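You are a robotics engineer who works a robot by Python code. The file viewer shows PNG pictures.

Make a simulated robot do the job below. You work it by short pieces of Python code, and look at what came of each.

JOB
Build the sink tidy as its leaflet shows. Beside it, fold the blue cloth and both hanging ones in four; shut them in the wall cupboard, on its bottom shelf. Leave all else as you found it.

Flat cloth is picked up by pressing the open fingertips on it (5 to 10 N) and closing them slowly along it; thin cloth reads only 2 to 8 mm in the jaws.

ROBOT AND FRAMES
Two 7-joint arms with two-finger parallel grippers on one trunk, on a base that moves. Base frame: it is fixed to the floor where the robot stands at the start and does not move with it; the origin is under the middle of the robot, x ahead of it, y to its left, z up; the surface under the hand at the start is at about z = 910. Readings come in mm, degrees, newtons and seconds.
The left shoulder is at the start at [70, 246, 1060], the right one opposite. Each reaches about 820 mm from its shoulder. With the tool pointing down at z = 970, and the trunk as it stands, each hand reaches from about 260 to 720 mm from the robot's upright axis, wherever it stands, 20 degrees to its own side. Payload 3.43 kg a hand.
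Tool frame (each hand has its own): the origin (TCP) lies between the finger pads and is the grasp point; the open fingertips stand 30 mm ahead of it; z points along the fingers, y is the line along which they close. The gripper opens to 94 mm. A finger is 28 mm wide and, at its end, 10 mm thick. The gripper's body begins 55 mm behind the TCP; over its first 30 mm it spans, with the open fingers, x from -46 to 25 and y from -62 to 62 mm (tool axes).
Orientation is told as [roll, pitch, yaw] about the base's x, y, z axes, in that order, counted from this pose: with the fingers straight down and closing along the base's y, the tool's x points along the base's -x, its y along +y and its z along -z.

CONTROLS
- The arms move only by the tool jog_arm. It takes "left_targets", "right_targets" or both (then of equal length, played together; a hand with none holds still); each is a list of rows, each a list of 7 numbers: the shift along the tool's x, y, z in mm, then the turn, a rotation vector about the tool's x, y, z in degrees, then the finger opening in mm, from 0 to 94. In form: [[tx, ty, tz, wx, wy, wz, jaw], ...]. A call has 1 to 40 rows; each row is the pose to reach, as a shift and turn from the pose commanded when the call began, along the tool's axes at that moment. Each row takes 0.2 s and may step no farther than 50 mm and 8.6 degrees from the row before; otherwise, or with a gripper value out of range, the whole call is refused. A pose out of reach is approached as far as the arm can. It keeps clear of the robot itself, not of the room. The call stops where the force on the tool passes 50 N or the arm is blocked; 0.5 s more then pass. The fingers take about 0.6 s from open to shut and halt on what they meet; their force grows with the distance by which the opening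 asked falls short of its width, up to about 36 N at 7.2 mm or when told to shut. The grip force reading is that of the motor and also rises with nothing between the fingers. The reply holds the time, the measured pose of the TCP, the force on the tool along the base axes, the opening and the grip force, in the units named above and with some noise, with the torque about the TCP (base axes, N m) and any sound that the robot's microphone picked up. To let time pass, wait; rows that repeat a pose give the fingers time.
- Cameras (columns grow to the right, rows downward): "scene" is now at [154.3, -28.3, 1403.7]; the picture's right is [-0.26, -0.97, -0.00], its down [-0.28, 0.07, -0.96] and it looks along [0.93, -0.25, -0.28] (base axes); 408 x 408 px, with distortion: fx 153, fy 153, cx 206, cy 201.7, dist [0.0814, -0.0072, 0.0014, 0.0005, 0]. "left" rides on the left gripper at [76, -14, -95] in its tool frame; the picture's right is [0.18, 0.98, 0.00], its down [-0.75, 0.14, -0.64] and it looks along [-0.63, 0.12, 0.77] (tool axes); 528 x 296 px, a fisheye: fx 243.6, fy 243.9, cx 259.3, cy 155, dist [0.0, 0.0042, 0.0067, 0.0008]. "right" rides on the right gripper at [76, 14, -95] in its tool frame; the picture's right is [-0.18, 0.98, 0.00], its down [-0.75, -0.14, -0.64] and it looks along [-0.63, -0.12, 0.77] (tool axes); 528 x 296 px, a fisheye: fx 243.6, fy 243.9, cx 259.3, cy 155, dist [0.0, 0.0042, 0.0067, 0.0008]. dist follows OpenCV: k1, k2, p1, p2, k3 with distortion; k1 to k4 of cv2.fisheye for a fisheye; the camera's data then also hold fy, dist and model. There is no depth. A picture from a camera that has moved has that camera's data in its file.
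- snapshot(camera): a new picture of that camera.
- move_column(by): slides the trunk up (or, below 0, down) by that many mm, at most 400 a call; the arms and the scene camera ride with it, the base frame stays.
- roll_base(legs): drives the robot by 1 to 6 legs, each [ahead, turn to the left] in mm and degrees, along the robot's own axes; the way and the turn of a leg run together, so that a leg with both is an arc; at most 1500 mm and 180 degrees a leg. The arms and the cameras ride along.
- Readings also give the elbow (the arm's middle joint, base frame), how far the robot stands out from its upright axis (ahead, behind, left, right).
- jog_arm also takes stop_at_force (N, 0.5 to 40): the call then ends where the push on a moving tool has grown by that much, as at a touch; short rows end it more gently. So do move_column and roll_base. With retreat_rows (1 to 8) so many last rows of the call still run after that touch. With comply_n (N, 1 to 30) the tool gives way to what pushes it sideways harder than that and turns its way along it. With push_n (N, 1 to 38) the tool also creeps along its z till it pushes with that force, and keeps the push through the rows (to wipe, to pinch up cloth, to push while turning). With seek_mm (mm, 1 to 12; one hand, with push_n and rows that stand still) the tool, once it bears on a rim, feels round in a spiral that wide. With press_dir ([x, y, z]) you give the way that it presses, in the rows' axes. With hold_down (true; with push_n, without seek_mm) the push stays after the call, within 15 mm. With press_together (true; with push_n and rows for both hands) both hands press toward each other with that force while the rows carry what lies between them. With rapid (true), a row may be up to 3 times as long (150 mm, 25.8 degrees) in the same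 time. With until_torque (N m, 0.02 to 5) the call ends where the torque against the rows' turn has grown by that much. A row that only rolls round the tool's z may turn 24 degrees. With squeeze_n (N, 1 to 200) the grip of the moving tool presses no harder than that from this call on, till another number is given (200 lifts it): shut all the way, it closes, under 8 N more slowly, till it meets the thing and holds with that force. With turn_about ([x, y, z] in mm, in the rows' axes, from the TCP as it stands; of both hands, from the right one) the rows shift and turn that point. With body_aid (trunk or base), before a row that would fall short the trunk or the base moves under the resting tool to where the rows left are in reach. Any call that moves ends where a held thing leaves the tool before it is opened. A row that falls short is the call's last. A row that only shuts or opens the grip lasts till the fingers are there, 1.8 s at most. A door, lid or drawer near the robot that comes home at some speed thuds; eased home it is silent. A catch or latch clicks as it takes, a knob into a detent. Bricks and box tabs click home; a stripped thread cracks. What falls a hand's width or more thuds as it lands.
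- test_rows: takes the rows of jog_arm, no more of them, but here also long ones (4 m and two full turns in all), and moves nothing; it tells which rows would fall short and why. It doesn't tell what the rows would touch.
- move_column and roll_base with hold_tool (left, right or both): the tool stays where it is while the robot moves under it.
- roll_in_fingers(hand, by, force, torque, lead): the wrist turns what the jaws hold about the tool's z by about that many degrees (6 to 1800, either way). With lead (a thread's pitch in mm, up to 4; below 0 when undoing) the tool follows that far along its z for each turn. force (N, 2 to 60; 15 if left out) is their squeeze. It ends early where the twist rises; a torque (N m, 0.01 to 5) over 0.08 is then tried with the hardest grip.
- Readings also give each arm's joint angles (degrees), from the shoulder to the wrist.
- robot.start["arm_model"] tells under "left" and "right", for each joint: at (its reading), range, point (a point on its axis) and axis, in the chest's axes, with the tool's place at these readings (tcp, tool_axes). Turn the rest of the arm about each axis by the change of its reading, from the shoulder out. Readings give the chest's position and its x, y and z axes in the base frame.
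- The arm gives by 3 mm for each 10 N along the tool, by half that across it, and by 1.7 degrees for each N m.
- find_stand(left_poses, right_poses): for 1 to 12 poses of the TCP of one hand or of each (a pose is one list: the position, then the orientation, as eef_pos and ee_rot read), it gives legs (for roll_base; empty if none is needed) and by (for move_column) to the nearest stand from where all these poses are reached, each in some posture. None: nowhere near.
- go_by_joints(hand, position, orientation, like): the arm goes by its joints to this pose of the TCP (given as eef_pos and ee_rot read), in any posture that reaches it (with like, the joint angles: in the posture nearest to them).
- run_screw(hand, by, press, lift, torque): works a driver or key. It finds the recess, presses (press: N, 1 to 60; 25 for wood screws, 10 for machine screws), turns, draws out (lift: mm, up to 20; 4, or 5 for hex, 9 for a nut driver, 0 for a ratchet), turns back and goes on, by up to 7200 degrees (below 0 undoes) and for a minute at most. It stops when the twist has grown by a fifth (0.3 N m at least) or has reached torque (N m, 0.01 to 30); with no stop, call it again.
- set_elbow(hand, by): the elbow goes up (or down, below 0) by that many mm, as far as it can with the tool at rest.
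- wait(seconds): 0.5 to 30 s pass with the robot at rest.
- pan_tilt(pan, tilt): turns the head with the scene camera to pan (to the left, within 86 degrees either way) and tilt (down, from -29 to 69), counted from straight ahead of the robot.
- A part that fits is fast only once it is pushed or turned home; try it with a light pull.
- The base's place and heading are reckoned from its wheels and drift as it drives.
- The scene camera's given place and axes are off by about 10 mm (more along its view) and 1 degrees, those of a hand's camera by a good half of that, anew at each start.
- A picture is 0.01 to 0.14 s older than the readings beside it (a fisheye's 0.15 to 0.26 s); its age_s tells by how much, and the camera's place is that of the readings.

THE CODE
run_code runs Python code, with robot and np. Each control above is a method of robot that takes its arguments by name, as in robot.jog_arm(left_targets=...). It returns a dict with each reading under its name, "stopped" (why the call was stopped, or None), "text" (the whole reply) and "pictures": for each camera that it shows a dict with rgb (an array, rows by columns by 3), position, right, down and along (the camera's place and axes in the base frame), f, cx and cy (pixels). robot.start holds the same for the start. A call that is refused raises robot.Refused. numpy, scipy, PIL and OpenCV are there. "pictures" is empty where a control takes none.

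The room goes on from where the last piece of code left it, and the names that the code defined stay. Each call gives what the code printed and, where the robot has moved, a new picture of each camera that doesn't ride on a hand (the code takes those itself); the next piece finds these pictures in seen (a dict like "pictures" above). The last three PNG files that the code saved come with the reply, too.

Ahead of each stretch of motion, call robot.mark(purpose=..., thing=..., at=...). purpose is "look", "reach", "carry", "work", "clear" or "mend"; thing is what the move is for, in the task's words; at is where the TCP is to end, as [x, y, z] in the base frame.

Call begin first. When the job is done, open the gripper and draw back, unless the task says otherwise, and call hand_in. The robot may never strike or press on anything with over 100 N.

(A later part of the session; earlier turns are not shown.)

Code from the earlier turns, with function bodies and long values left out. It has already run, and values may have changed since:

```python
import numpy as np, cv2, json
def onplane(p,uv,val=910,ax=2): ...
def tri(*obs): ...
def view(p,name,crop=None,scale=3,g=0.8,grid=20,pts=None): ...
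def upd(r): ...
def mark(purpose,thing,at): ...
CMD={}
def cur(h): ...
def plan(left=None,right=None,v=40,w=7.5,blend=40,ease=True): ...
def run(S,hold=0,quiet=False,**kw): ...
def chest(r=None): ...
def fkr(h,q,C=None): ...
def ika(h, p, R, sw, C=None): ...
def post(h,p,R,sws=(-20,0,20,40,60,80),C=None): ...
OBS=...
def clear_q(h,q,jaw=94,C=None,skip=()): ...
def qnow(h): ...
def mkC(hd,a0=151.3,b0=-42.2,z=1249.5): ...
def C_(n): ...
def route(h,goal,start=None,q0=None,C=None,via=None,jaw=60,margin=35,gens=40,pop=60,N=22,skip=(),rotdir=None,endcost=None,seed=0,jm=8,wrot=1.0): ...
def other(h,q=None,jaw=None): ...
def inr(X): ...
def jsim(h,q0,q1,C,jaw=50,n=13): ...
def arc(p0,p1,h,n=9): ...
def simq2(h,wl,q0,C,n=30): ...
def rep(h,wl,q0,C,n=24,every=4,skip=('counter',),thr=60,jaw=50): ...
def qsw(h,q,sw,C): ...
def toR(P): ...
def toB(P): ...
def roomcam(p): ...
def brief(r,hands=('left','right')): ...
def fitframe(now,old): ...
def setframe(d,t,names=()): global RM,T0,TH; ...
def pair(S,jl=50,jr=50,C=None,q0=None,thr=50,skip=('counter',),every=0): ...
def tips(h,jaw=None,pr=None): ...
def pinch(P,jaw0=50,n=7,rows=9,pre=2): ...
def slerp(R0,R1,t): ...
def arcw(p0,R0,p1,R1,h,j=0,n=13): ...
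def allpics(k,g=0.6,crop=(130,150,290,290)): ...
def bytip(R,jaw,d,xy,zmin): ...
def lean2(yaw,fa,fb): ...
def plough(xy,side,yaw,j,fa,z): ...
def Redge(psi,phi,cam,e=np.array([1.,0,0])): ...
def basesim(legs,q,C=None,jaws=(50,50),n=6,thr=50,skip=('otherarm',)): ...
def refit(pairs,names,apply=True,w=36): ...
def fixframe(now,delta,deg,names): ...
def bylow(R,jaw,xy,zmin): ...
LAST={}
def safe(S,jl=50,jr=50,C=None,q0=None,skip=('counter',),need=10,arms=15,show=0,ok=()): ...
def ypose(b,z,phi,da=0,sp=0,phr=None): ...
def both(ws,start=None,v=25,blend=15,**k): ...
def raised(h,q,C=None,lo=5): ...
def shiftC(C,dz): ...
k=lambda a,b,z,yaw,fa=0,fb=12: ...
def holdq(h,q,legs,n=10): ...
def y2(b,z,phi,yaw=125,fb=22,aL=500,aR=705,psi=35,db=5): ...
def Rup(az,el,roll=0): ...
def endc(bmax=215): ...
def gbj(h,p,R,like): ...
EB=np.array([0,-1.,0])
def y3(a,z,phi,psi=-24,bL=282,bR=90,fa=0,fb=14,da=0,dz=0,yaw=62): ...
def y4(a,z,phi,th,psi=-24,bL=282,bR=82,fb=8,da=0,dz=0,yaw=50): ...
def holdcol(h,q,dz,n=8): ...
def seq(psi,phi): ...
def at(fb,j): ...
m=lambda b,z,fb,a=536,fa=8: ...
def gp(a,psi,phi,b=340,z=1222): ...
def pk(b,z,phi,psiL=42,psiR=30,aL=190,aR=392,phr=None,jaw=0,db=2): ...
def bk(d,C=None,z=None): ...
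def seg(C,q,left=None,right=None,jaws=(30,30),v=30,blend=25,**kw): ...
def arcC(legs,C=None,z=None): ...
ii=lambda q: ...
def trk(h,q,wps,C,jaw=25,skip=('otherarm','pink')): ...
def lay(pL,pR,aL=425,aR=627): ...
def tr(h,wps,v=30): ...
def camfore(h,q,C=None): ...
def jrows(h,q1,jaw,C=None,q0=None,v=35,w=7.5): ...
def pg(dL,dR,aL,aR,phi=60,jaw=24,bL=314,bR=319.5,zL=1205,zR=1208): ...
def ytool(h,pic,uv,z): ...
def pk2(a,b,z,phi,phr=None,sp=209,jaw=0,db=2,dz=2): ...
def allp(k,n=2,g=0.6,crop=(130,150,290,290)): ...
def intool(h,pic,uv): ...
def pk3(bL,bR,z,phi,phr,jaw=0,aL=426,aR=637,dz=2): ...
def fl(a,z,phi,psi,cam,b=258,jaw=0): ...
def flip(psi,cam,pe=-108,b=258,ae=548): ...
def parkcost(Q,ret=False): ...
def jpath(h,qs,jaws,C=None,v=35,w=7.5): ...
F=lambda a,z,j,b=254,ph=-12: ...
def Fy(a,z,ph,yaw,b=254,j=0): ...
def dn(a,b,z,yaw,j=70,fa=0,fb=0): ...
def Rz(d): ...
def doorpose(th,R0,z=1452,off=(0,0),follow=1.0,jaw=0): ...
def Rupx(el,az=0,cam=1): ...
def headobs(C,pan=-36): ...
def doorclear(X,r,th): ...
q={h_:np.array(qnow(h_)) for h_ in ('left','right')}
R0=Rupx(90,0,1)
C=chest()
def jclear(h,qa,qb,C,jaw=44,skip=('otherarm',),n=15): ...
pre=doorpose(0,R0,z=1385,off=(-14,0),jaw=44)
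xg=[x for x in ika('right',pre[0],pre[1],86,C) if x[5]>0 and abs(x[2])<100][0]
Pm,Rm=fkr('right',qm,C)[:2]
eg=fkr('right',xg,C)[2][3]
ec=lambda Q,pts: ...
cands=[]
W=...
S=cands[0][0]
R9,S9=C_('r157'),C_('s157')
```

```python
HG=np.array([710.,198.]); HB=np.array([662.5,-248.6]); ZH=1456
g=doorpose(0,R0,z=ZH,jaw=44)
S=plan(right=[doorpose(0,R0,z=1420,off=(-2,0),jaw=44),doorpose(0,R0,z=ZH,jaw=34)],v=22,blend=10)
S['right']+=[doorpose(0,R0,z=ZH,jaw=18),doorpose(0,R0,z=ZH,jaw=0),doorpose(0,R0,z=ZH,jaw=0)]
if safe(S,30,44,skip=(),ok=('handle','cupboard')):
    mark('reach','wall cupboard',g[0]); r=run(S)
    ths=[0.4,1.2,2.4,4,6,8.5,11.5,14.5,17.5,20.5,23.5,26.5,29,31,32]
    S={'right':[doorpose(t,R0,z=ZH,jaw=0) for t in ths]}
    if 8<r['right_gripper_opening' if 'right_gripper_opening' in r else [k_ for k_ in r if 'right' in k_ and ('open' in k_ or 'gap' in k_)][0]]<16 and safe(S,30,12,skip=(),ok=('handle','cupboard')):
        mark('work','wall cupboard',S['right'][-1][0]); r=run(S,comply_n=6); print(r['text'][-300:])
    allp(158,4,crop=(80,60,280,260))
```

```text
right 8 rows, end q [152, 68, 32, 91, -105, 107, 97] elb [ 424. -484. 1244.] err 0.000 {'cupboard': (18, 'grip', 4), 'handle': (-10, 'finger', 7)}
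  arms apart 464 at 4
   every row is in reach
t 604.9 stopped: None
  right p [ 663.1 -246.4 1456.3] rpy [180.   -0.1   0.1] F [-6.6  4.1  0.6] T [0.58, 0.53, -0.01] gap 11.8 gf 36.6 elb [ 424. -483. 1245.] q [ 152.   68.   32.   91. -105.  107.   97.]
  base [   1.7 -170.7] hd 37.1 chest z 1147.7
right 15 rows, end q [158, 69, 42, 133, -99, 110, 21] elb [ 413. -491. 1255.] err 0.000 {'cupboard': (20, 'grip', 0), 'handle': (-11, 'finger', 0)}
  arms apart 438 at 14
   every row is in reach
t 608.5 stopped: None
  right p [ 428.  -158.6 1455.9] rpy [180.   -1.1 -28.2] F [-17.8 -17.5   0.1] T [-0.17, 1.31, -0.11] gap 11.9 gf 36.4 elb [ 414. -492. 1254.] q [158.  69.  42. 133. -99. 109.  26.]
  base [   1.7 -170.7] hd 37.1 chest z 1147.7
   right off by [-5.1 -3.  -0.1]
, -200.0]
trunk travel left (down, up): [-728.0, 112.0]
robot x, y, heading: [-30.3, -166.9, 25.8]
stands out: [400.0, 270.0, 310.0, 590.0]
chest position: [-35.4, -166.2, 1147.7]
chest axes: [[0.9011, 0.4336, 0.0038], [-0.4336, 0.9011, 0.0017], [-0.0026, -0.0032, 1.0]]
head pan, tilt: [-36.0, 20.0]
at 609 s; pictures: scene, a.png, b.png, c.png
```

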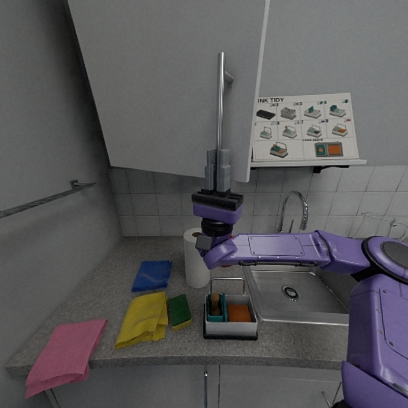

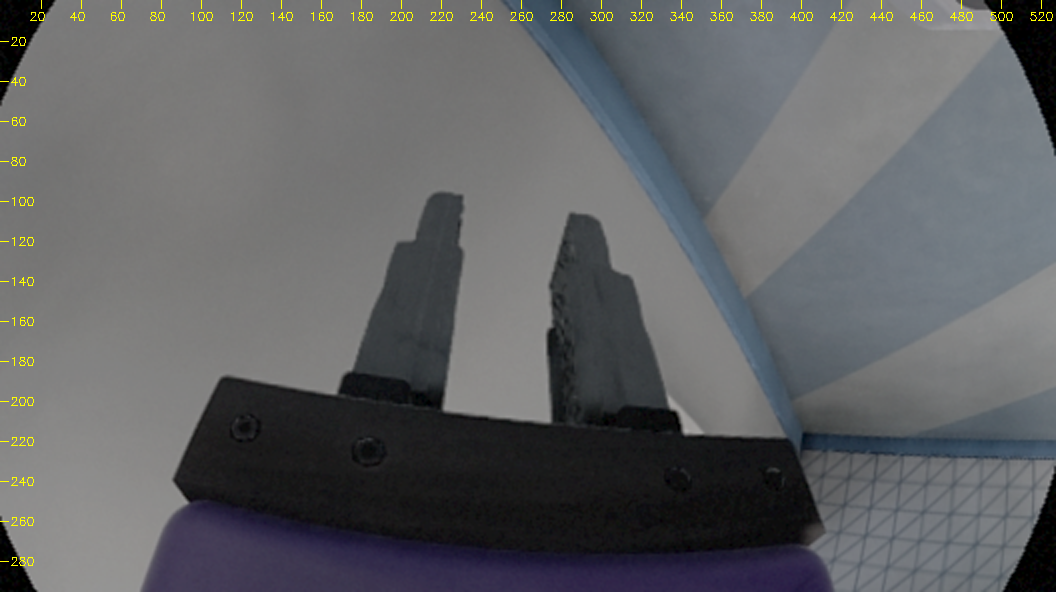

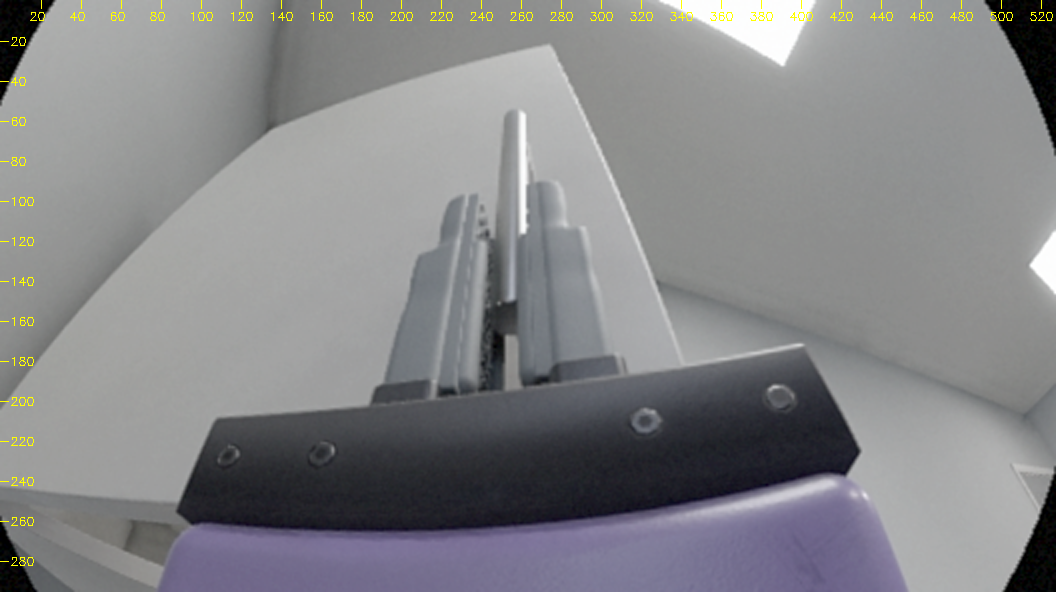

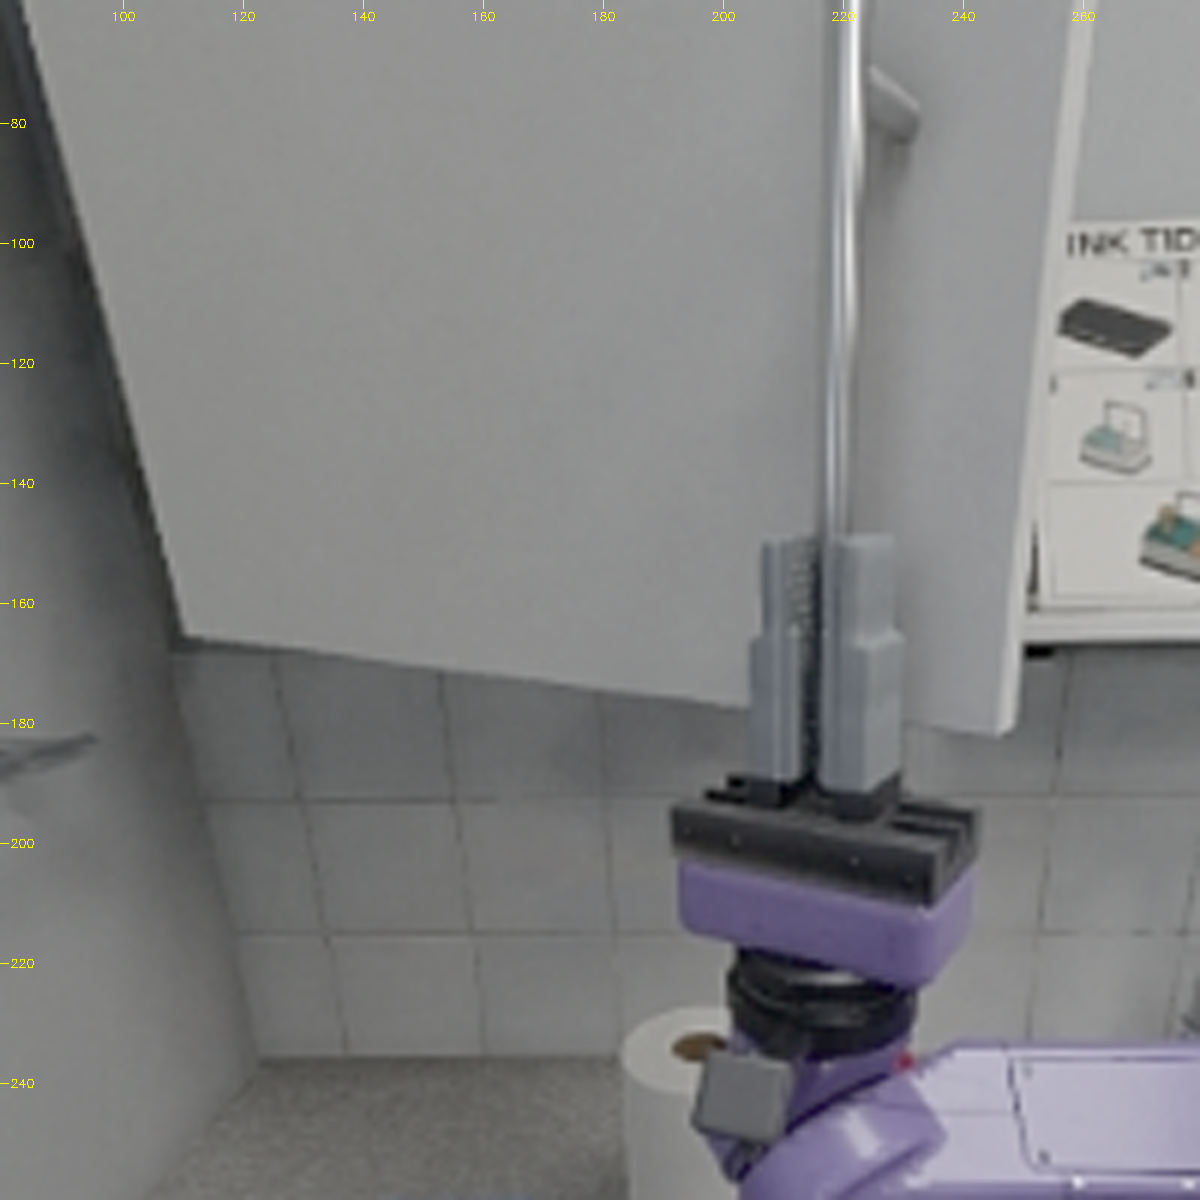

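```python
HG=np.array([699.,205.]); P,R=cur('right')
rad=P[:2]-HG; rad/=np.linalg.norm(rad); P1=P+np.r_[rad*2.5,0]
def arc(P1,R,d,jaw=0,extra=0): return (np.r_[HG,0]+Rz(-d)@(P1-np.r_[HG,0]),Rz(-d-extra)@R,jaw)
ds=[0.6,2,4.2,7]+list(np.arange(10,50,3.2))+[51,53,54]
S={'right':[arc(P1,R,d,extra=2*d/54) for d in ds]}
if safe(S,30,12,skip=(),ok=('handle','cupboard'),show=5):
    mark('work','wall cupboard',S['right'][-1][0]); r=run(S,comply_n=6)
    allp(159,4,crop=(60,40,280,260))
```

```text
4 [ 367. -108. 1456.] [151, 55, 52, 135, -98, 122, -3] elb [ 419. -440. 1302.]
    9 [ 294.   -4. 1456.] [139, 30, 68, 123, -100, 133, -40] elb [ 418. -311. 1340.]
    14 [ 252.  116. 1456.] [132, 5, 71, 98, -97, 131, -56] elb [ 379. -192. 1335.]
    19 [ 243.  211. 1456.] [127, -13, 69, 69, -88, 123, -55] elb [ 327. -116. 1305.]
right 20 rows, end q [127, -13, 69, 69, -88, 123, -55] elb [ 327. -116. 1305.] err 0.000 {'rail': (28, 'cam', 19)}
  arms apart 182 at 18
   every row is in reach
t 613.1 stopped: None
  right p [ 245.   213.3 1455.6] rpy [-180.     1.2  -83.5] F [-4.1 -0.4 -3.4] T [0.27, 0.93, 0.11] gap 11.8 gf 35.9 elb [ 329. -107. 1297.] q [125. -14.  71.  67. -91. 124. -56.]
  base [   1.7 -170.7] hd 37.1 chest z 1147.7
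   right off by [ 2.   2.8 -0.3]
at 613 s; pictures: scene, a.png, b.png, c.png
```

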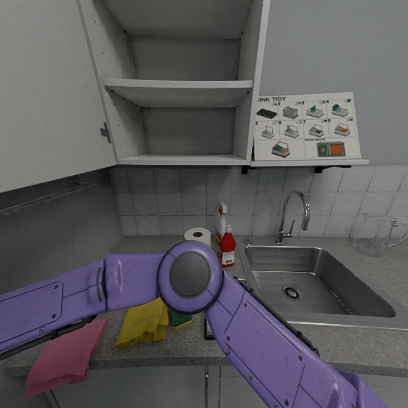

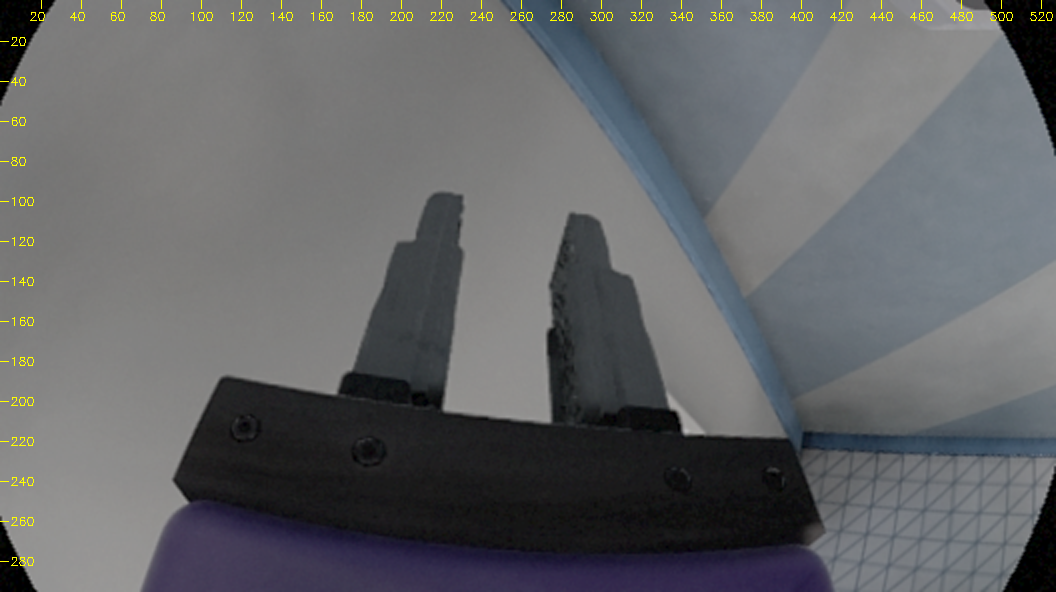

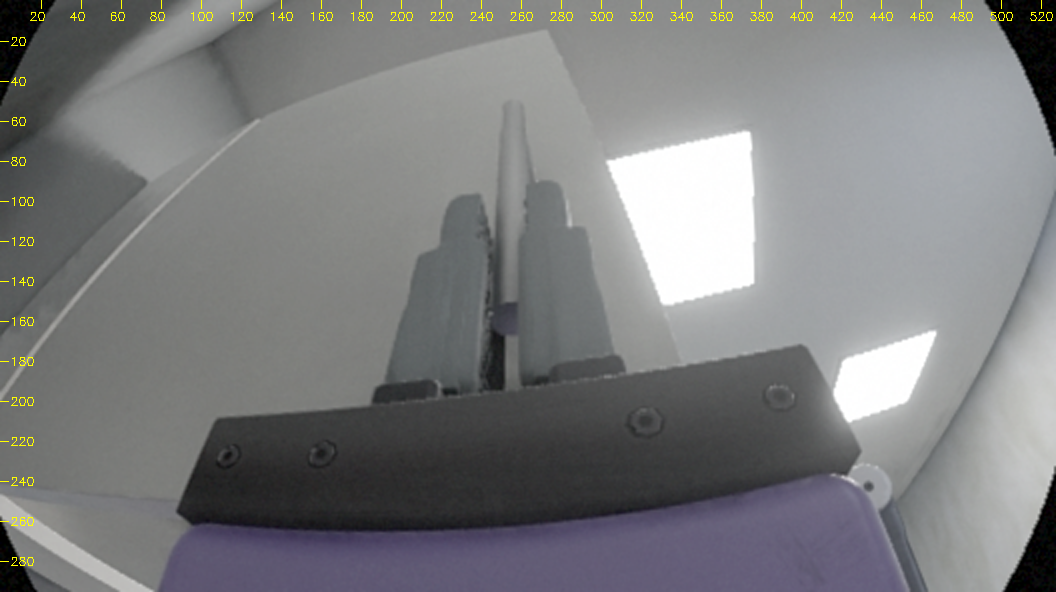

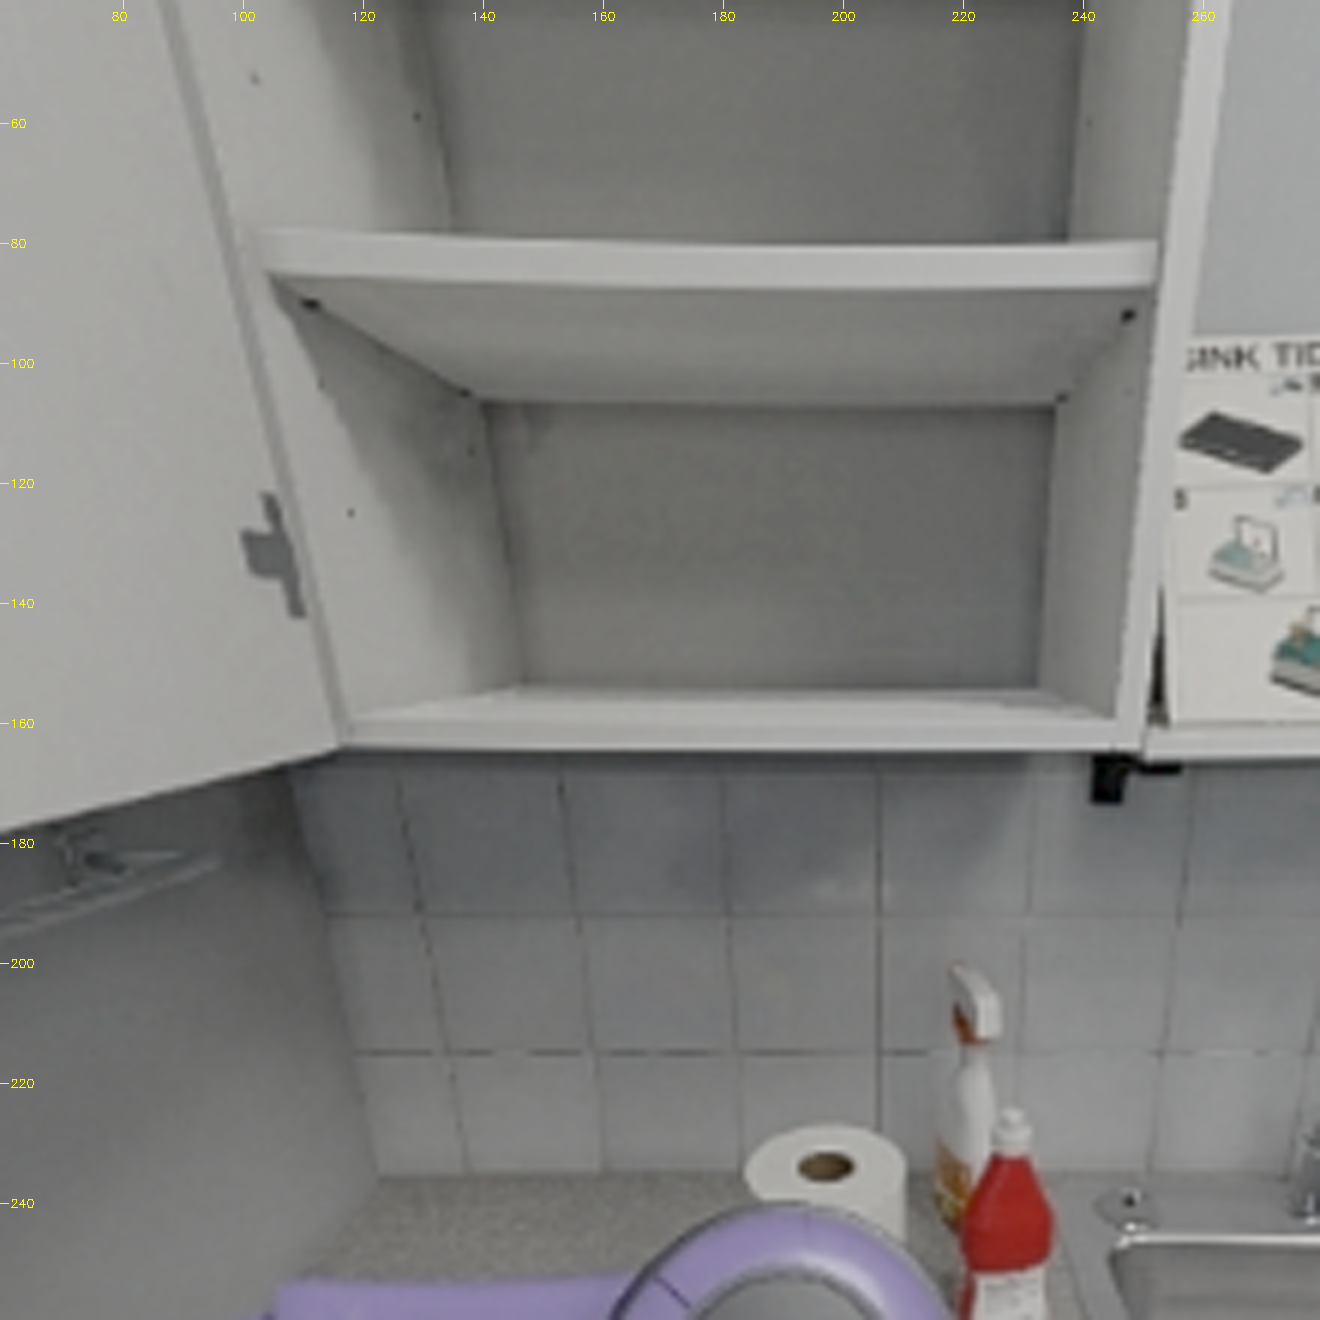

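```python
S=C_('s159')
for n,uv,a in [('floor front L',(118,159),722),('floor front R',(245.5,159),722),('bottom R',(245.5,164.3),722),('side outer R',(250,164),722),('shelf under L',(104,85.5),735),('shelf under R',(251.7,87),735),('shelf under R',(251.7,87),722),('back floor L',(146.5,154),1032),('back floor R',(232.5,154.3),1032),('back top L',(139.5,106.7),1032),('back top R',(235.3,107.3),1032)]:
    print(n,np.round(onplane(S,uv,a,0)[0]))
P,R=cur('right'); print(np.degrees(np.arctan2(*(P[:2]-HG)[::-1])),np.linalg.norm(P[:2]-HG))
```

```text
floor front L [ 722.  187. 1444.]
floor front R [ 722. -277. 1439.]
bottom R [ 722. -278. 1420.]
side outer R [ 722. -295. 1421.]
shelf under L [ 735.  181. 1660.]
shelf under R [ 735. -279. 1652.]
shelf under R [ 722. -276. 1648.]
back floor L [1032.  201. 1443.]
back floor R [1032. -275. 1435.]
back top L [1032.  196. 1662.]
back top R [1032. -276. 1653.]
178.94901586108293 454.0533383593692
at 613 s; pictures: none, as the robot has not moved
```

```python
for k_ in ('cupboard','handle'): OBS.pop(k_,None)
OBS.update({'cfloor':('box',[720,-297,1419],[1040,205,1440]),'cceil':('box',[722,-297,1650],[1040,205,2200]),'cright':('box',[720,-297,1419],[1040,-276,2200]),'cleft':('box',[720,183,1419],[1040,205,2200]),'cback':('box',[1030,-297,1419],[1060,205,2200]),
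 'door':('box',[198,152,1419],[460,190,2200]),'door2':('box',[460,168,1419],[720,207,2200]),'dhandle':('box',[236,185,1443],[254,222,1615])})
def sw_(a,b,z,phi,psi,yaw=0,j=0,cam=-1):
    R=Rz(yaw)@Redge(psi,phi,cam,EB); return (np.array([a,b,z])-30*R[:,2],R,j)
C4=arcC([[117,7]],z=1255); print(np.round(C4[0])); OBS['head']=headobs(C4)['head']
psi=-20
g0=sw_(411,262,910,-10,psi)
up=[sw_(395,240,1060,-5,psi),sw_(520,40,1330,10,psi),sw_(640,-20,1560,15,psi),sw_(720,-25,1590,12,psi),sw_(995,-25,1580,8,psi)]
lay_=[sw_(985,-25,1540,-2,psi),sw_(945,-25,1490,-22,psi),sw_(895,-25,1456,-38,psi)]
for sw in (40,50,60,70):
    for x in ika('right',g0[0],g0[1],sw,C4):
        if x[5]<0 or abs(x[2])>120: continue
        c=trk('right',x,up,C4,jaw=15,skip=('otherarm','pink','counter')); c2=trk('right',c[0],lay_,C4,jaw=15,skip=('otherarm',))
        print(sw,ii(x),np.round(fkr('right',x,C4)[2][3]),'\n    in',ii(c[0]),np.round(fkr('right',c[0],C4)[2][3]),c[1],'\n    lay',ii(c2[0]),np.round(fkr('right',c2[0],C4)[2][3]),c2[1])
```

```text
[  89.  -91. 1255.]
70 [75, -19, 46, 79, -34, 148, -6] [ 414.   37. 1164.] 
    in [135, 55, 71, 57, 40, 37, -59] [ 564. -282. 1382.] err 0.296 mg (0, 2) eb 53 {'door': (20, 'cam'), 'cceil': (15, 'grip'), 'cfloor': (-3, 'fore')} 
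    lay [146, 58, 65, 69, 59, 87, -75] [ 548. -310. 1396.] err 0.000 mg (23, 1) eb -287 {'cfloor': (-2, 'fore'), 'cceil': (12, 'wrist')}
at 613 s; pictures: none, as the robot has not moved
```

```python
def bestq(w,C,sws=range(0,100,10),j2=-17):
    for sw in sws:
        xs=[x for x in ika('right',w[0],w[1],sw,C) if x[5]>0 and abs(x[2])<120 and x[1]>j2]
        if xs: return sw,xs[0]
    return None,None
def mincl(q,C,jaw=15,keys=('cfloor','cceil','cright','cleft','door','door2')):
    d=clear_q('right',q,jaw,C,()); k_=min(keys,key=lambda k_:d[k_][0]); return (k_,round(d[k_][0]),d[k_][1])
for st in [(44,34,-139),(44,60,-114),(44,88,-91),(54,60,-114),(54,88,-110)]:
    print('stand',st)
    for zc in (1148,1255):
        Cx=mkC(*st,zc); o=[]
        for b,psi in ((260,-15),(260,-33),(110,-33)):
            sw,x=bestq(sw_(411,b,910,-10,psi),Cx); o.append((b,psi,sw,None if x is None else int(x[5])))
        print('   pick',zc,o)
    Cx=mkC(*st,1255); o=[]
    for b,psi in ((105,-30),(-45,-25),(-195,-12)):
        w=sw_(895,b,1575,3,psi); best=None
        for sw in range(-30,100,15):
            for x in ika('right',w[0],w[1],sw,Cx):
                if abs(x[2])<120: m=mincl(x,Cx); best=max(best or (-99,),(m[1],sw,m[0],m[2]))
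        o.append((b,best))
    print('   lay',o)
```

```text
stand (44, 34, -139)
   pick 1148 [(260, -15, 60, 139), (260, -33, 40, 115), (110, -33, 40, 141)]
   pick 1255 [(260, -15, 80, 133), (260, -33, 60, 119), (110, -33, 50, 147)]
   lay [(105, (15, 90, 'cceil', 'grip')), (-45, (15, 90, 'cceil', 'grip')), (-195, (-5, -15, 'cright', 'wrist'))]
stand (44, 60, -114)
   pick 1148 [(260, -15, 60, 149), (260, -33, 50, 129), (110, -33, 40, 148)]
   pick 1255 [(260, -15, 80, 144), (260, -33, 60, 128), (110, -33, 50, 157)]
   lay [(105, (15, 90, 'cceil', 'grip')), (-45, (15, 90, 'cceil', 'grip')), (-195, (-5, -15, 'cright', 'wrist'))]
stand (44, 88, -91)
   pick 1148 [(260, -15, None, None), (260, -33, 50, 137), (110, -33, None, None)]
   pick 1255 [(260, -15, 80, 157), (260, -33, 70, 140), (110, -33, None, None)]
   lay [(105, (15, 90, 'cceil', 'grip')), (-45, (15, 90, 'cceil', 'grip')), (-195, (-5, -30, 'cright', 'wrist'))]
stand (54, 60, -114)
   pick 1148 [(260, -15, 50, 148), (260, -33, 40, 130), (110, -33, 40, 157)]
   pick 1255 [(260, -15, 60, 146), (260, -33, 50, 134), (110, -33, None, None)]
   lay [(105, (15, 90, 'cceil', 'grip')), (-45, (15, -15, 'cceil', 'grip')), (-195, (-5, -15, 'cright', 'wrist'))]
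stand (54, 88, -110)
   pick 1148 [(260, -15, 50, 152), (260, -33, 40, 133), (110, -33, None, None)]
   pick 1255 [(260, -15, 60, 150), (260, -33, 50, 137), (110, -33, None, None)]
   lay [(105, (15, 90, 'cceil', 'grip')), (-45, (15, -30, 'cceil', 'grip')), (-195, (-5, -30, 'cright', 'wrist'))]
at 613 s; pictures: none, as the robot has not moved
```

```python
C=chest(); C4=arcC([[62,7]],z=1252); print(np.round(C4[0])); OBS['head']=headobs(C)['head']
PSI=-25
wmid=sw_(338,228,1015,-8,PSI,j=56)
post('right',wmid[0],wmid[1],sws=(50,60,70,80),C=C4)
xm=bestq(wmid,C4,sws=(60,65,70))[1]; Pm,Rm=fkr('right',xm,C)[:2]; print(np.round(Pm))
P,R=cur('right')
W=[(P,R,34),(P+[0,0,-12],R,44),(P+[0,-3,-75],R,44),(P*0.55+Pm*0.45+[25,-25,30],slerp(R,Rm,0.45),50),(Pm,Rm,56)]
S=plan(right=W,v=42,w=8,blend=35)
ok=safe(S,30,56,skip=(),show=4,ok=('dhandle',))
q={'left':np.array(qnow('left')),'right':LAST['right']}
basesim([[62,7]],q,C=(C[0]+[0,0,104],C[1]),skip=('otherarm','head'))
```

```text
[  47. -126. 1252.]
  sw 50 -
  sw 60 elb [ 372.   17. 1255.] [95, -21, 52, 97, -72, -160, -54] | [95, -21, 52, 97, -33, 160, -15]
  sw 70 -
  sw 80 -
Traceback (most recent call last):
  File "code373", line 5, in <module>
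    xm=bestq(wmid,C4,sws=(60,65,70))[1]; Pm,Rm=fkr('right',xm,C)[:2]; print(np.round(Pm))
                                               ~~~^^^^^^^^^^^^^^
  File "code16", line 6, in fkr
    c,A=C or chest(); p,R,pts,axs=fk(h,q); return c+A@p, A@R, c+pts@A.T, axs@A.T
                                  ~~^^^^^
  File "code7", line 13, in fk
    Ri=Rot.from_rotvec(a*np.radians(q[i]-m['at'][i])).as_matrix()
                                    ~^^^
TypeError: 'NoneType' object is not subscriptable
at 613 s; pictures: none, as the robot has not moved
```

```python
for st in [(44,30,-145),(50,20,-145),(50,35,-150),(56,25,-150)]:
    for zc in (1200,1252):
        Cx=mkC(*st,zc); o=[]
        for psi in (-25,-35):
            for w in (sw_(352,238,905,-12,psi),sw_(411,262,910,-12,psi),sw_(420,240,1080,-12,psi)):
                sw,x=bestq(w,Cx); o.append((sw,None if x is None else int(x[5])))
        sh=Cx[0]+Cx[1]@[70,-246.3,0]
        wd=[round(np.linalg.norm(w[0]-190*w[1][:,2]-sh)) for w in (sw_(895,105,1570,3,-33),sw_(950,-190,1570,3,-25,yaw=-20))]
        print(st,zc,o,wd)
```

```text
(44, 30, -145) 1200 [(70, 142), (60, 124), (30, 109), (60, 130), (50, 115), (20, 94)] [639, 603]
(44, 30, -145) 1252 [(80, 138), (60, 120), (40, 118), (70, 129), (50, 112), (30, 105)] [611, 573]
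(50, 20, -145) 1200 [(60, 141), (40, 117), (20, 102), (50, 130), (40, 114), (10, 88)] [628, 599]
(50, 20, -145) 1252 [(60, 135), (50, 120), (30, 112), (50, 127), (40, 112), (20, 100)] [599, 569]
(50, 35, -150) 1200 [(60, 142), (50, 124), (20, 103), (50, 130), (40, 115), (20, 98)] [619, 588]
(50, 35, -150) 1252 [(70, 141), (50, 121), (30, 113), (60, 132), (50, 117), (20, 101)] [590, 557]
(56, 25, -150) 1200 [(50, 138), (40, 121), (10, 95), (40, 127), (30, 112), (10, 91)] [610, 586]
(56, 25, -150) 1252 [(50, 133), (40, 119), (20, 106), (50, 132), (30, 111), (20, 103)] [580, 556]
at 613 s; pictures: none, as the robot has not moved
```

```python
C=chest(); C4=arcC([[38,18]],z=1252); print(np.round(C4[0]))
PSI=-27
wmid=sw_(345,232,1000,-12,PSI,j=56)
post('right',wmid[0],wmid[1],sws=(30,40,50,60,70),C=C4)
xm=bestq(wmid,C4,sws=(50,55,60))[1]; Pm,Rm=fkr('right',xm,C)[:2]; print(np.round(Pm),jclear('right',xm,xm+0.01,C))
P,R=cur('right')
W=[(P,R,34),(P+[0,0,-12],R,44),(P+[0,-3,-75],R,44),(P*0.5+Pm*0.5+[0,0,50],slerp(R,Rm,0.45),50),(Pm,Rm,56)]
S=plan(right=W,v=42,w=8,blend=35)
ok=safe(S,30,56,skip=(),show=4,ok=('dhandle',))
q={'left':np.array(qnow('left')),'right':LAST['right']}
basesim([[38,18]],q,C=(C[0]+[0,0,104],C[1]),skip=('otherarm','head'))
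```

```text
[  26. -139. 1252.]
  sw 30 -
  sw 40 elb [ 332.   53. 1314.] [108, -18, 41, 105, -76, -133, -59] | [108, -18, 41, 105, 6, 133, 23]
  sw 50 elb [ 363.   49. 1290.] [102, -12, 45, 105, -77, -143, -56] | [102, -12, 45, 105, -10, 143, 11]
  sw 60 elb [ 389.   41. 1261.] [96, -6, 50, 105, -76, -155, -52] | [96, -6, 50, 105, -29, 155, -5]
  sw 70 -
[388.  83. 901.] ({'counter': 7, 'yellow': 14}, 0, 0)
    3 [ 258.  199. 1352.] [113, -11, 71, 78, -111, 144, -76] elb [ 362.  -98. 1246.]
    7 [ 308.  156. 1247.] [84, -4, 87, 94, -130, 156, -95] elb [ 403. -112. 1116.]
    11 [ 346.  122. 1097.] [55, 1, 95, 102, -139, 162, -94] elb [ 380. -160.  981.]
    15 [380.  91. 940.] [43, 10, 95, 105, -119, 163, -74] elb [ 376. -220.  936.]
right 18 rows, end q [46, 13, 91, 105, -106, 163, -64] elb [ 392. -226.  947.] err 0.000 {'counter': (-9, 'upper', 17), 'rail': (22, 'cam', 0), 'tidy': (11, 'upper', 17), 'yellow': (13, 'finger', 17), 'door': (3, 'finger', 2), 'dhandle': (1, 'finger', 0)}
  arms apart 26 at 9
   every row is in reach
base ends [  26. -139. 1252.] 55 {'left': [-107.0, 135.0, 697.0], 'right': [319.0, 218.0, 1005.0]} {('right', 'tidy'): (17, 'upper'), ('right', 'brush'): (30, 'upper'), ('right', 'yellow'): (45, 'finger'), ('right', 'pink'): (31, 'finger')}
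at 613 s; pictures: scene
```

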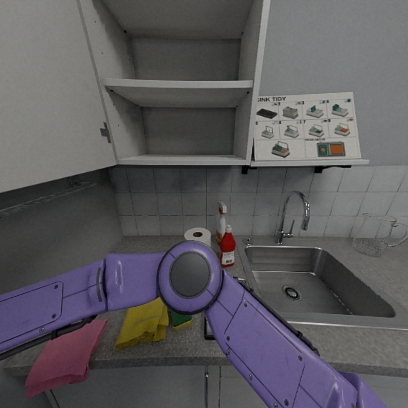

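```python
OBS['door']=('box',[198,152,1419],[330,181,2200]); OBS['door3']=('box',[330,160,1419],[460,190,2200])
W0=[(P,R,34),(P+[0,0,-12],R,44),(P+[4,-4,-72],R,44)]
c0=trk('right',qnow('right'),W0,C,jaw=44); print(ii(c0[0]),c0[1])
wmid=sw_(350,225,1090,-12,PSI,j=56); xm=bestq(wmid,C4,sws=(30,35,40))[1]; Pm,Rm,pts,_=fkr('right',xm,C); eg=pts[3]; print(np.round(Pm),ii(xm),np.round(eg))
ec=lambda Q,pts:(np.linalg.norm(pts[:,3]-eg,axis=1)/40)**2
other('left')
W=route('right',(Pm,Rm,56),start=W0[-1][:2],q0=c0[0],jaw=50,margin=35,gens=50,endcost=ec)
OBS.pop('otherarm')
W=[(p_,R_,max(j_,44)) for p_,R_,j_ in W]
S=plan(right=W0+W,v=42,w=8,blend=15)
ok=safe(S,30,56,skip=(),show=4,ok=('dhandle',))
q={'left':np.array(qnow('left')),'right':LAST['right']}
basesim([[38,18]],q,C=C,skip=('otherarm','head'))
```

```text
[118, -13, 68, 73, -106, 136, -67] err 0.000 mg (9, 2) eb -98 {'rail': (22, 'cam'), 'door': (11, 'finger'), 'dhandle': (11, 'finger')}
[391.  75. 991.] [128, -15, 48, 115, 23, 123, 27] [ 329. -107. 1300.]
route cost 10.1
    3 [ 269.  200. 1357.] [118, -8, 65, 81, -106, 137, -63] elb [ 369. -115. 1269.]
    7 [ 331.  167. 1269.] [125, 6, 50, 107, -92, 132, -33] elb [ 406. -177. 1299.]
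    11 [ 355.  153. 1233.] [139, 13, 42, 124, -63, 105, 3] elb [ 395. -235. 1349.]
    15 [ 358.  151. 1226.] [148, 18, 52, 131, -17, 82, 10] elb [ 376. -275. 1377.]
    19 [ 367.  134. 1172.] [146, 7, 60, 126, 13, 100, 6] elb [ 347. -224. 1381.]
    23 [ 386.   87. 1029.] [132, -11, 51, 118, 19, 123, 20] elb [ 334. -128. 1321.]
right 26 rows, end q [126, -14, 48, 115, 20, 126, 24] elb [ 337. -109. 1295.] err 0.000 {'counter': (39, 'finger', 25), 'rail': (22, 'cam', 0), 'yellow': (27, 'finger', 25), 'door': (11, 'finger', 2), 'dhandle': (0, 'finger', 0), 'door3': (30, 'grip', 0)}
  arms apart 97 at 25
   every row is in reach
base ends [  26. -139. 1148.] 55 {'left': [-107.0, 135.0, 593.0], 'right': [324.0, 211.0, 991.0]} {('right', 'counter'): (45, 'finger'), ('right', 'yellow'): (35, 'finger'), ('right', 'pink'): (17, 'finger')}
at 613 s; pictures: scene
```

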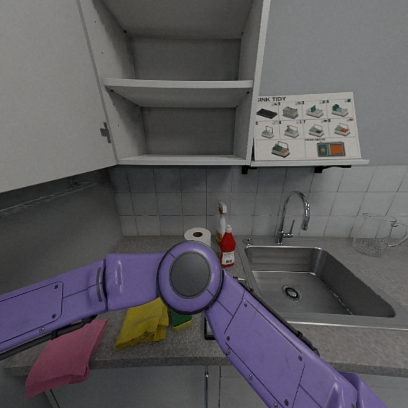

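```python
if ok:
    mark('clear','wall cupboard',Pm); r=run(S)
    if not r['stopped']:
        mark('reach','pink cloth',wmid[0])
        r=robot.move_column(by=103); upd(r); CMD['left']=CMD['right']=None
        q={h_:np.array(qnow(h_)) for h_ in ('left','right')}
        basesim([[38,18]],q,skip=('otherarm','head'))
        r=robot.roll_base(legs=[[38,18]]); upd(r); CMD['left']=CMD['right']=None; brief(r)
        r=robot.pan_tilt(pan=-48,tilt=26); upd(r)
        allp(160,6,crop=(40,230,220,400))
```

```text
t 620.3 stopped: None
  right p [386.7  76.2 992.2] rpy [ 78.8   5.3 -81.4] F [-0.5  0.9  2.2] T [-0.03, 0.22, -0.19] gap 56.4 gf 0.0 elb [ 341. -110. 1292.] q [125. -13.  49. 115.  18. 128.  22.]
  base [   1.7 -170.7] hd 37.1 chest z 1147.7
   right off by [-4.4  1.2  1.6]
base ends [  25. -140. 1251.] 55 {'left': [-109.0, 135.0, 695.0], 'right': [319.0, 212.0, 1095.0]} {}
t 623.9 stopped: None
  left p [-107.3  135.5  695.8] rpy [-17.2 -26.6 156.3] F [-1.4 -0.1  0.1] T [-0.01, -0.16, -0.12] gap 30.0 gf 0.0 elb [   5.  269. 1106.] q [ 66.   3.  13. 112.  15.  84.  42.]
  right p [ 320.3  210.9 1094.7] rpy [ 78.8   5.3 -63.7] F [-1.1  0.8  2.8] T [-0.14, 0.25, -0.22] gap 56.4 gf 0.1 elb [ 333.   19. 1395.] q [125. -13.  49. 115.  18. 128.  22.]
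  base [  26.5 -138.8] hd 54.7 chest z 1251.4
at 625 s; pictures: scene, a.png, b.png, c.png
```

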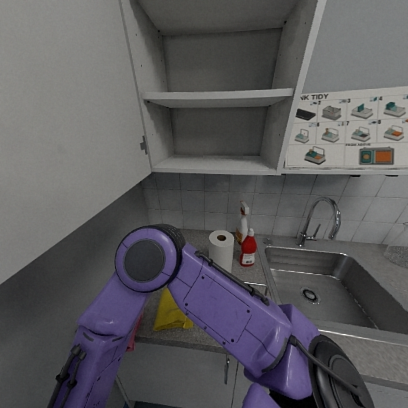

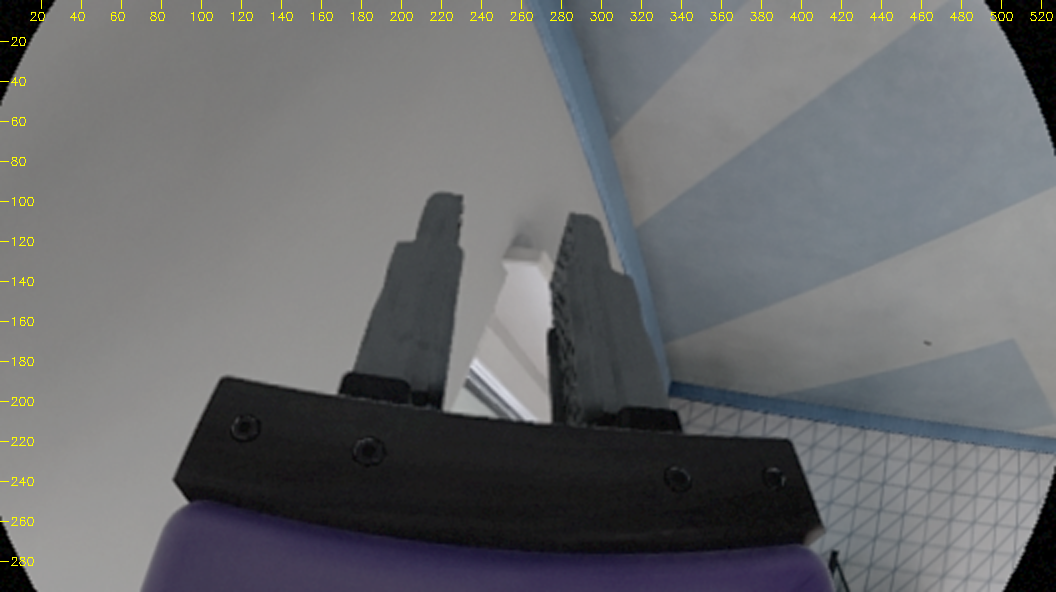

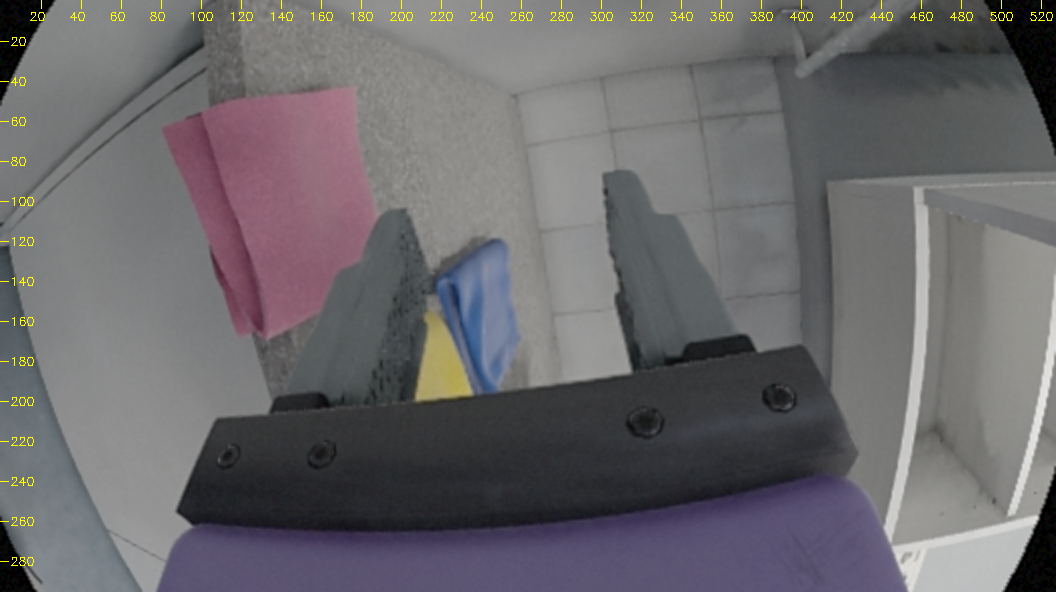

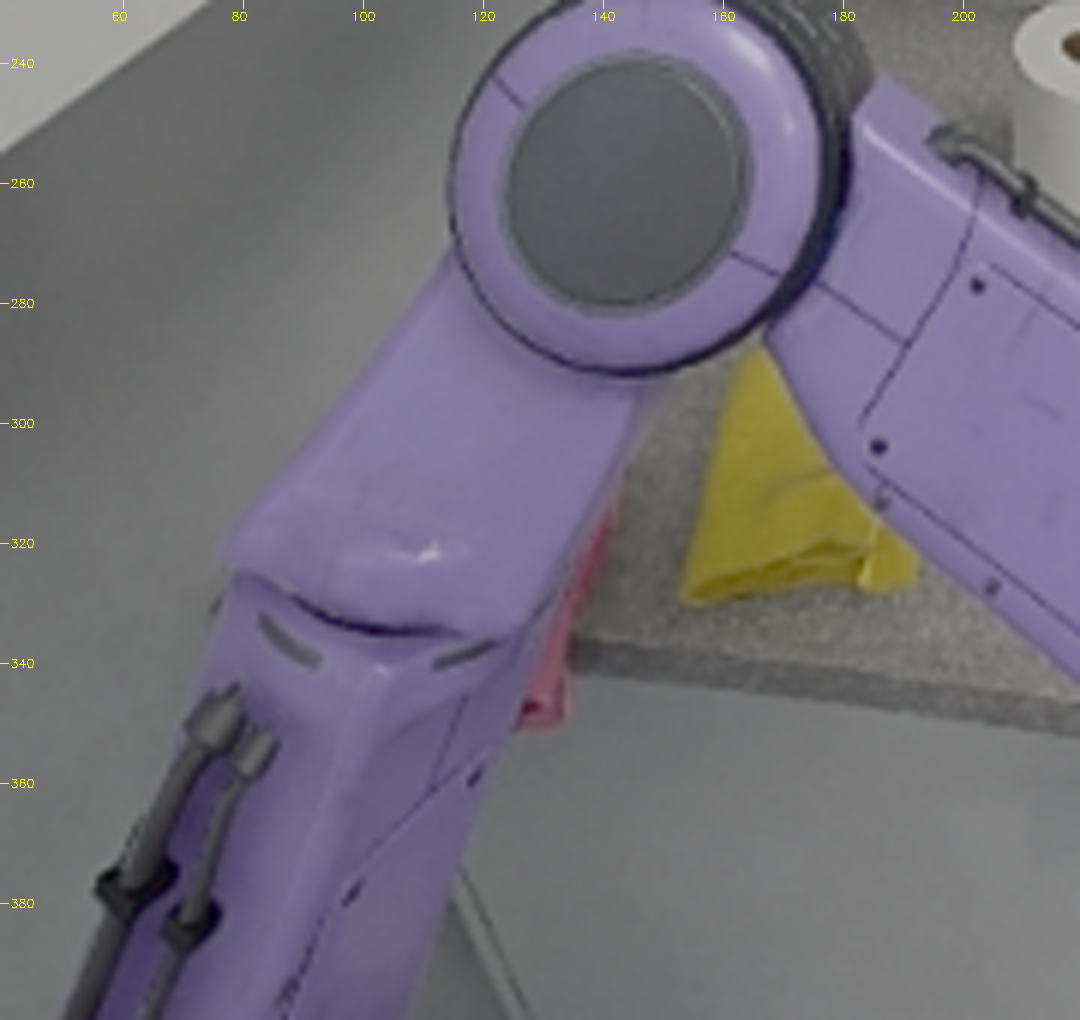

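```python
S,R_=C_('s160'),C_('r160')
view(S,'a.png',crop=(120,70,320,200),scale=6,g=0.6)
print('counter edge r',[np.round(onplane(R_,uv,910)[0]).tolist() for uv in [(121,5),(122,40)]])
print('counter edge s',[np.round(onplane(S,uv,910)[0]).tolist() for uv in [(140,335.5),(180,340),(218,345.5)]],'yellow corner',np.round(onplane(S,(154,330),912)[0]))
S0=C_('s156'); print('before',[np.round(onplane(S0,uv,910)[0]).tolist() for uv in [(122,357.5),(160,361.5),(198,367)]],np.round(onplane(S0,(143,349),912)[0]))
print('pink',[np.round(onplane(R_,uv,z)[0]).tolist() for uv,z in [((177,44),922),((100,56),912),((81,64),895),((133,168),922),((118,166),895),((120,115),918)]])
```

```text
counter edge r [[422.0, 390.0, 910.0], [419.0, 340.0, 910.0]]
counter edge s [[424.0, 184.0, 910.0], [424.0, 39.0, 910.0], [423.0, -92.0, 910.0]] yellow corner [441. 141. 912.]
before [[419.0, 193.0, 910.0], [421.0, 80.0, 910.0], [423.0, -29.0, 910.0]] [441. 142. 912.]
pink [[523.0, 343.0, 922.0], [380.0, 316.0, 912.0], [364.0, 312.0, 895.0], [390.0, 186.0, 922.0], [390.0, 190.0, 895.0], [392.0, 246.0, 918.0]]
at 625 s; pictures: a.png
```

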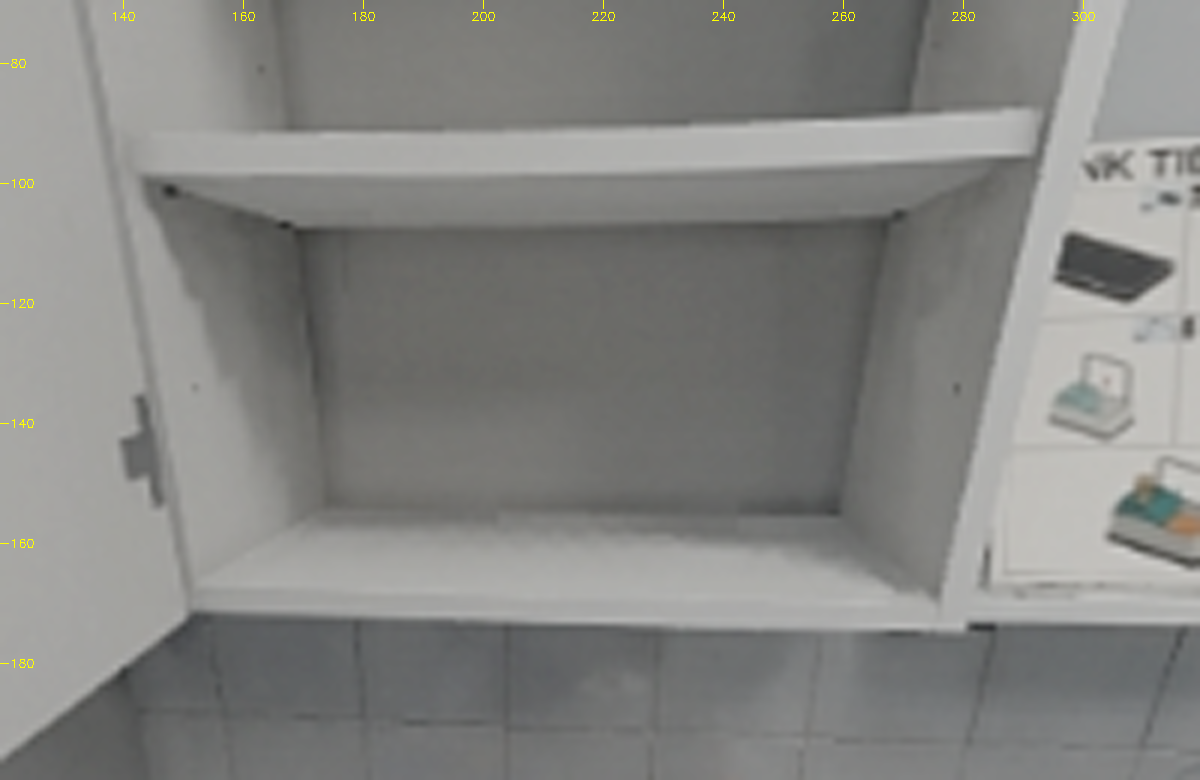

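```python
C=chest(); OBS['head']=headobs(C,-48)['head']
S=C_('s160')
for n,uv,a in [('floor front L',(152,167),722),('floor front R',(276.5,169.3),722),('shelf under R',(292,95.5),735),('shelf under L',(143,99),735),('back floor L',(173.5,154),1032),('back floor R',(259.5,155.3),1032)]: print(n,np.round(onplane(S,uv,a,0)[0]))
pre=sw_(345,236,897,-8,PSI,j=70)
S=plan(right=[sw_(335,228,990,-10,PSI,j=70),pre],v=35,blend=30)
if safe(S,30,70,skip=(),show=3):
    mark('reach','pink cloth',pre[0]); r=run(S)
    allp(161,4,crop=(40,230,220,400))
```

```text
floor front L [ 722.  185. 1442.]
floor front R [ 722. -278. 1438.]
shelf under R [ 735. -281. 1650.]
shelf under L [ 735.  177. 1657.]
back floor L [1032.  195. 1439.]
back floor R [1032. -279. 1432.]
    2 [ 312.  213. 1019.] [113, -22, 41, 106, 15, 129, 27] elb [ 307.   51. 1335.]
    5 [315. 220. 930.] [92, -22, 34, 91, -4, 137, 20] elb [ 319.   61. 1235.]
right 8 rows, end q [86, -23, 31, 85, -5, 135, 21] elb [ 315.   59. 1207.] err 0.000 {'pink': (12, 'finger', 7)}
  arms apart 65 at 3
   every row is in reach
t 627.2 stopped: None
  right p [318.8 222.1 900.7] rpy [ 82.7   3.5 -63.2] F [-1.5  0.1  2.8] T [-0.13, 0.25, -0.16] gap 69.4 gf 0.0 elb [ 328.   54. 1199.] q [ 84. -20.  34.  85. -12. 139.  16.]
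  base [  26.5 -138.8] hd 54.7 chest z 1251.8
at 627 s; pictures: scene, a.png, b.png, c.png
```

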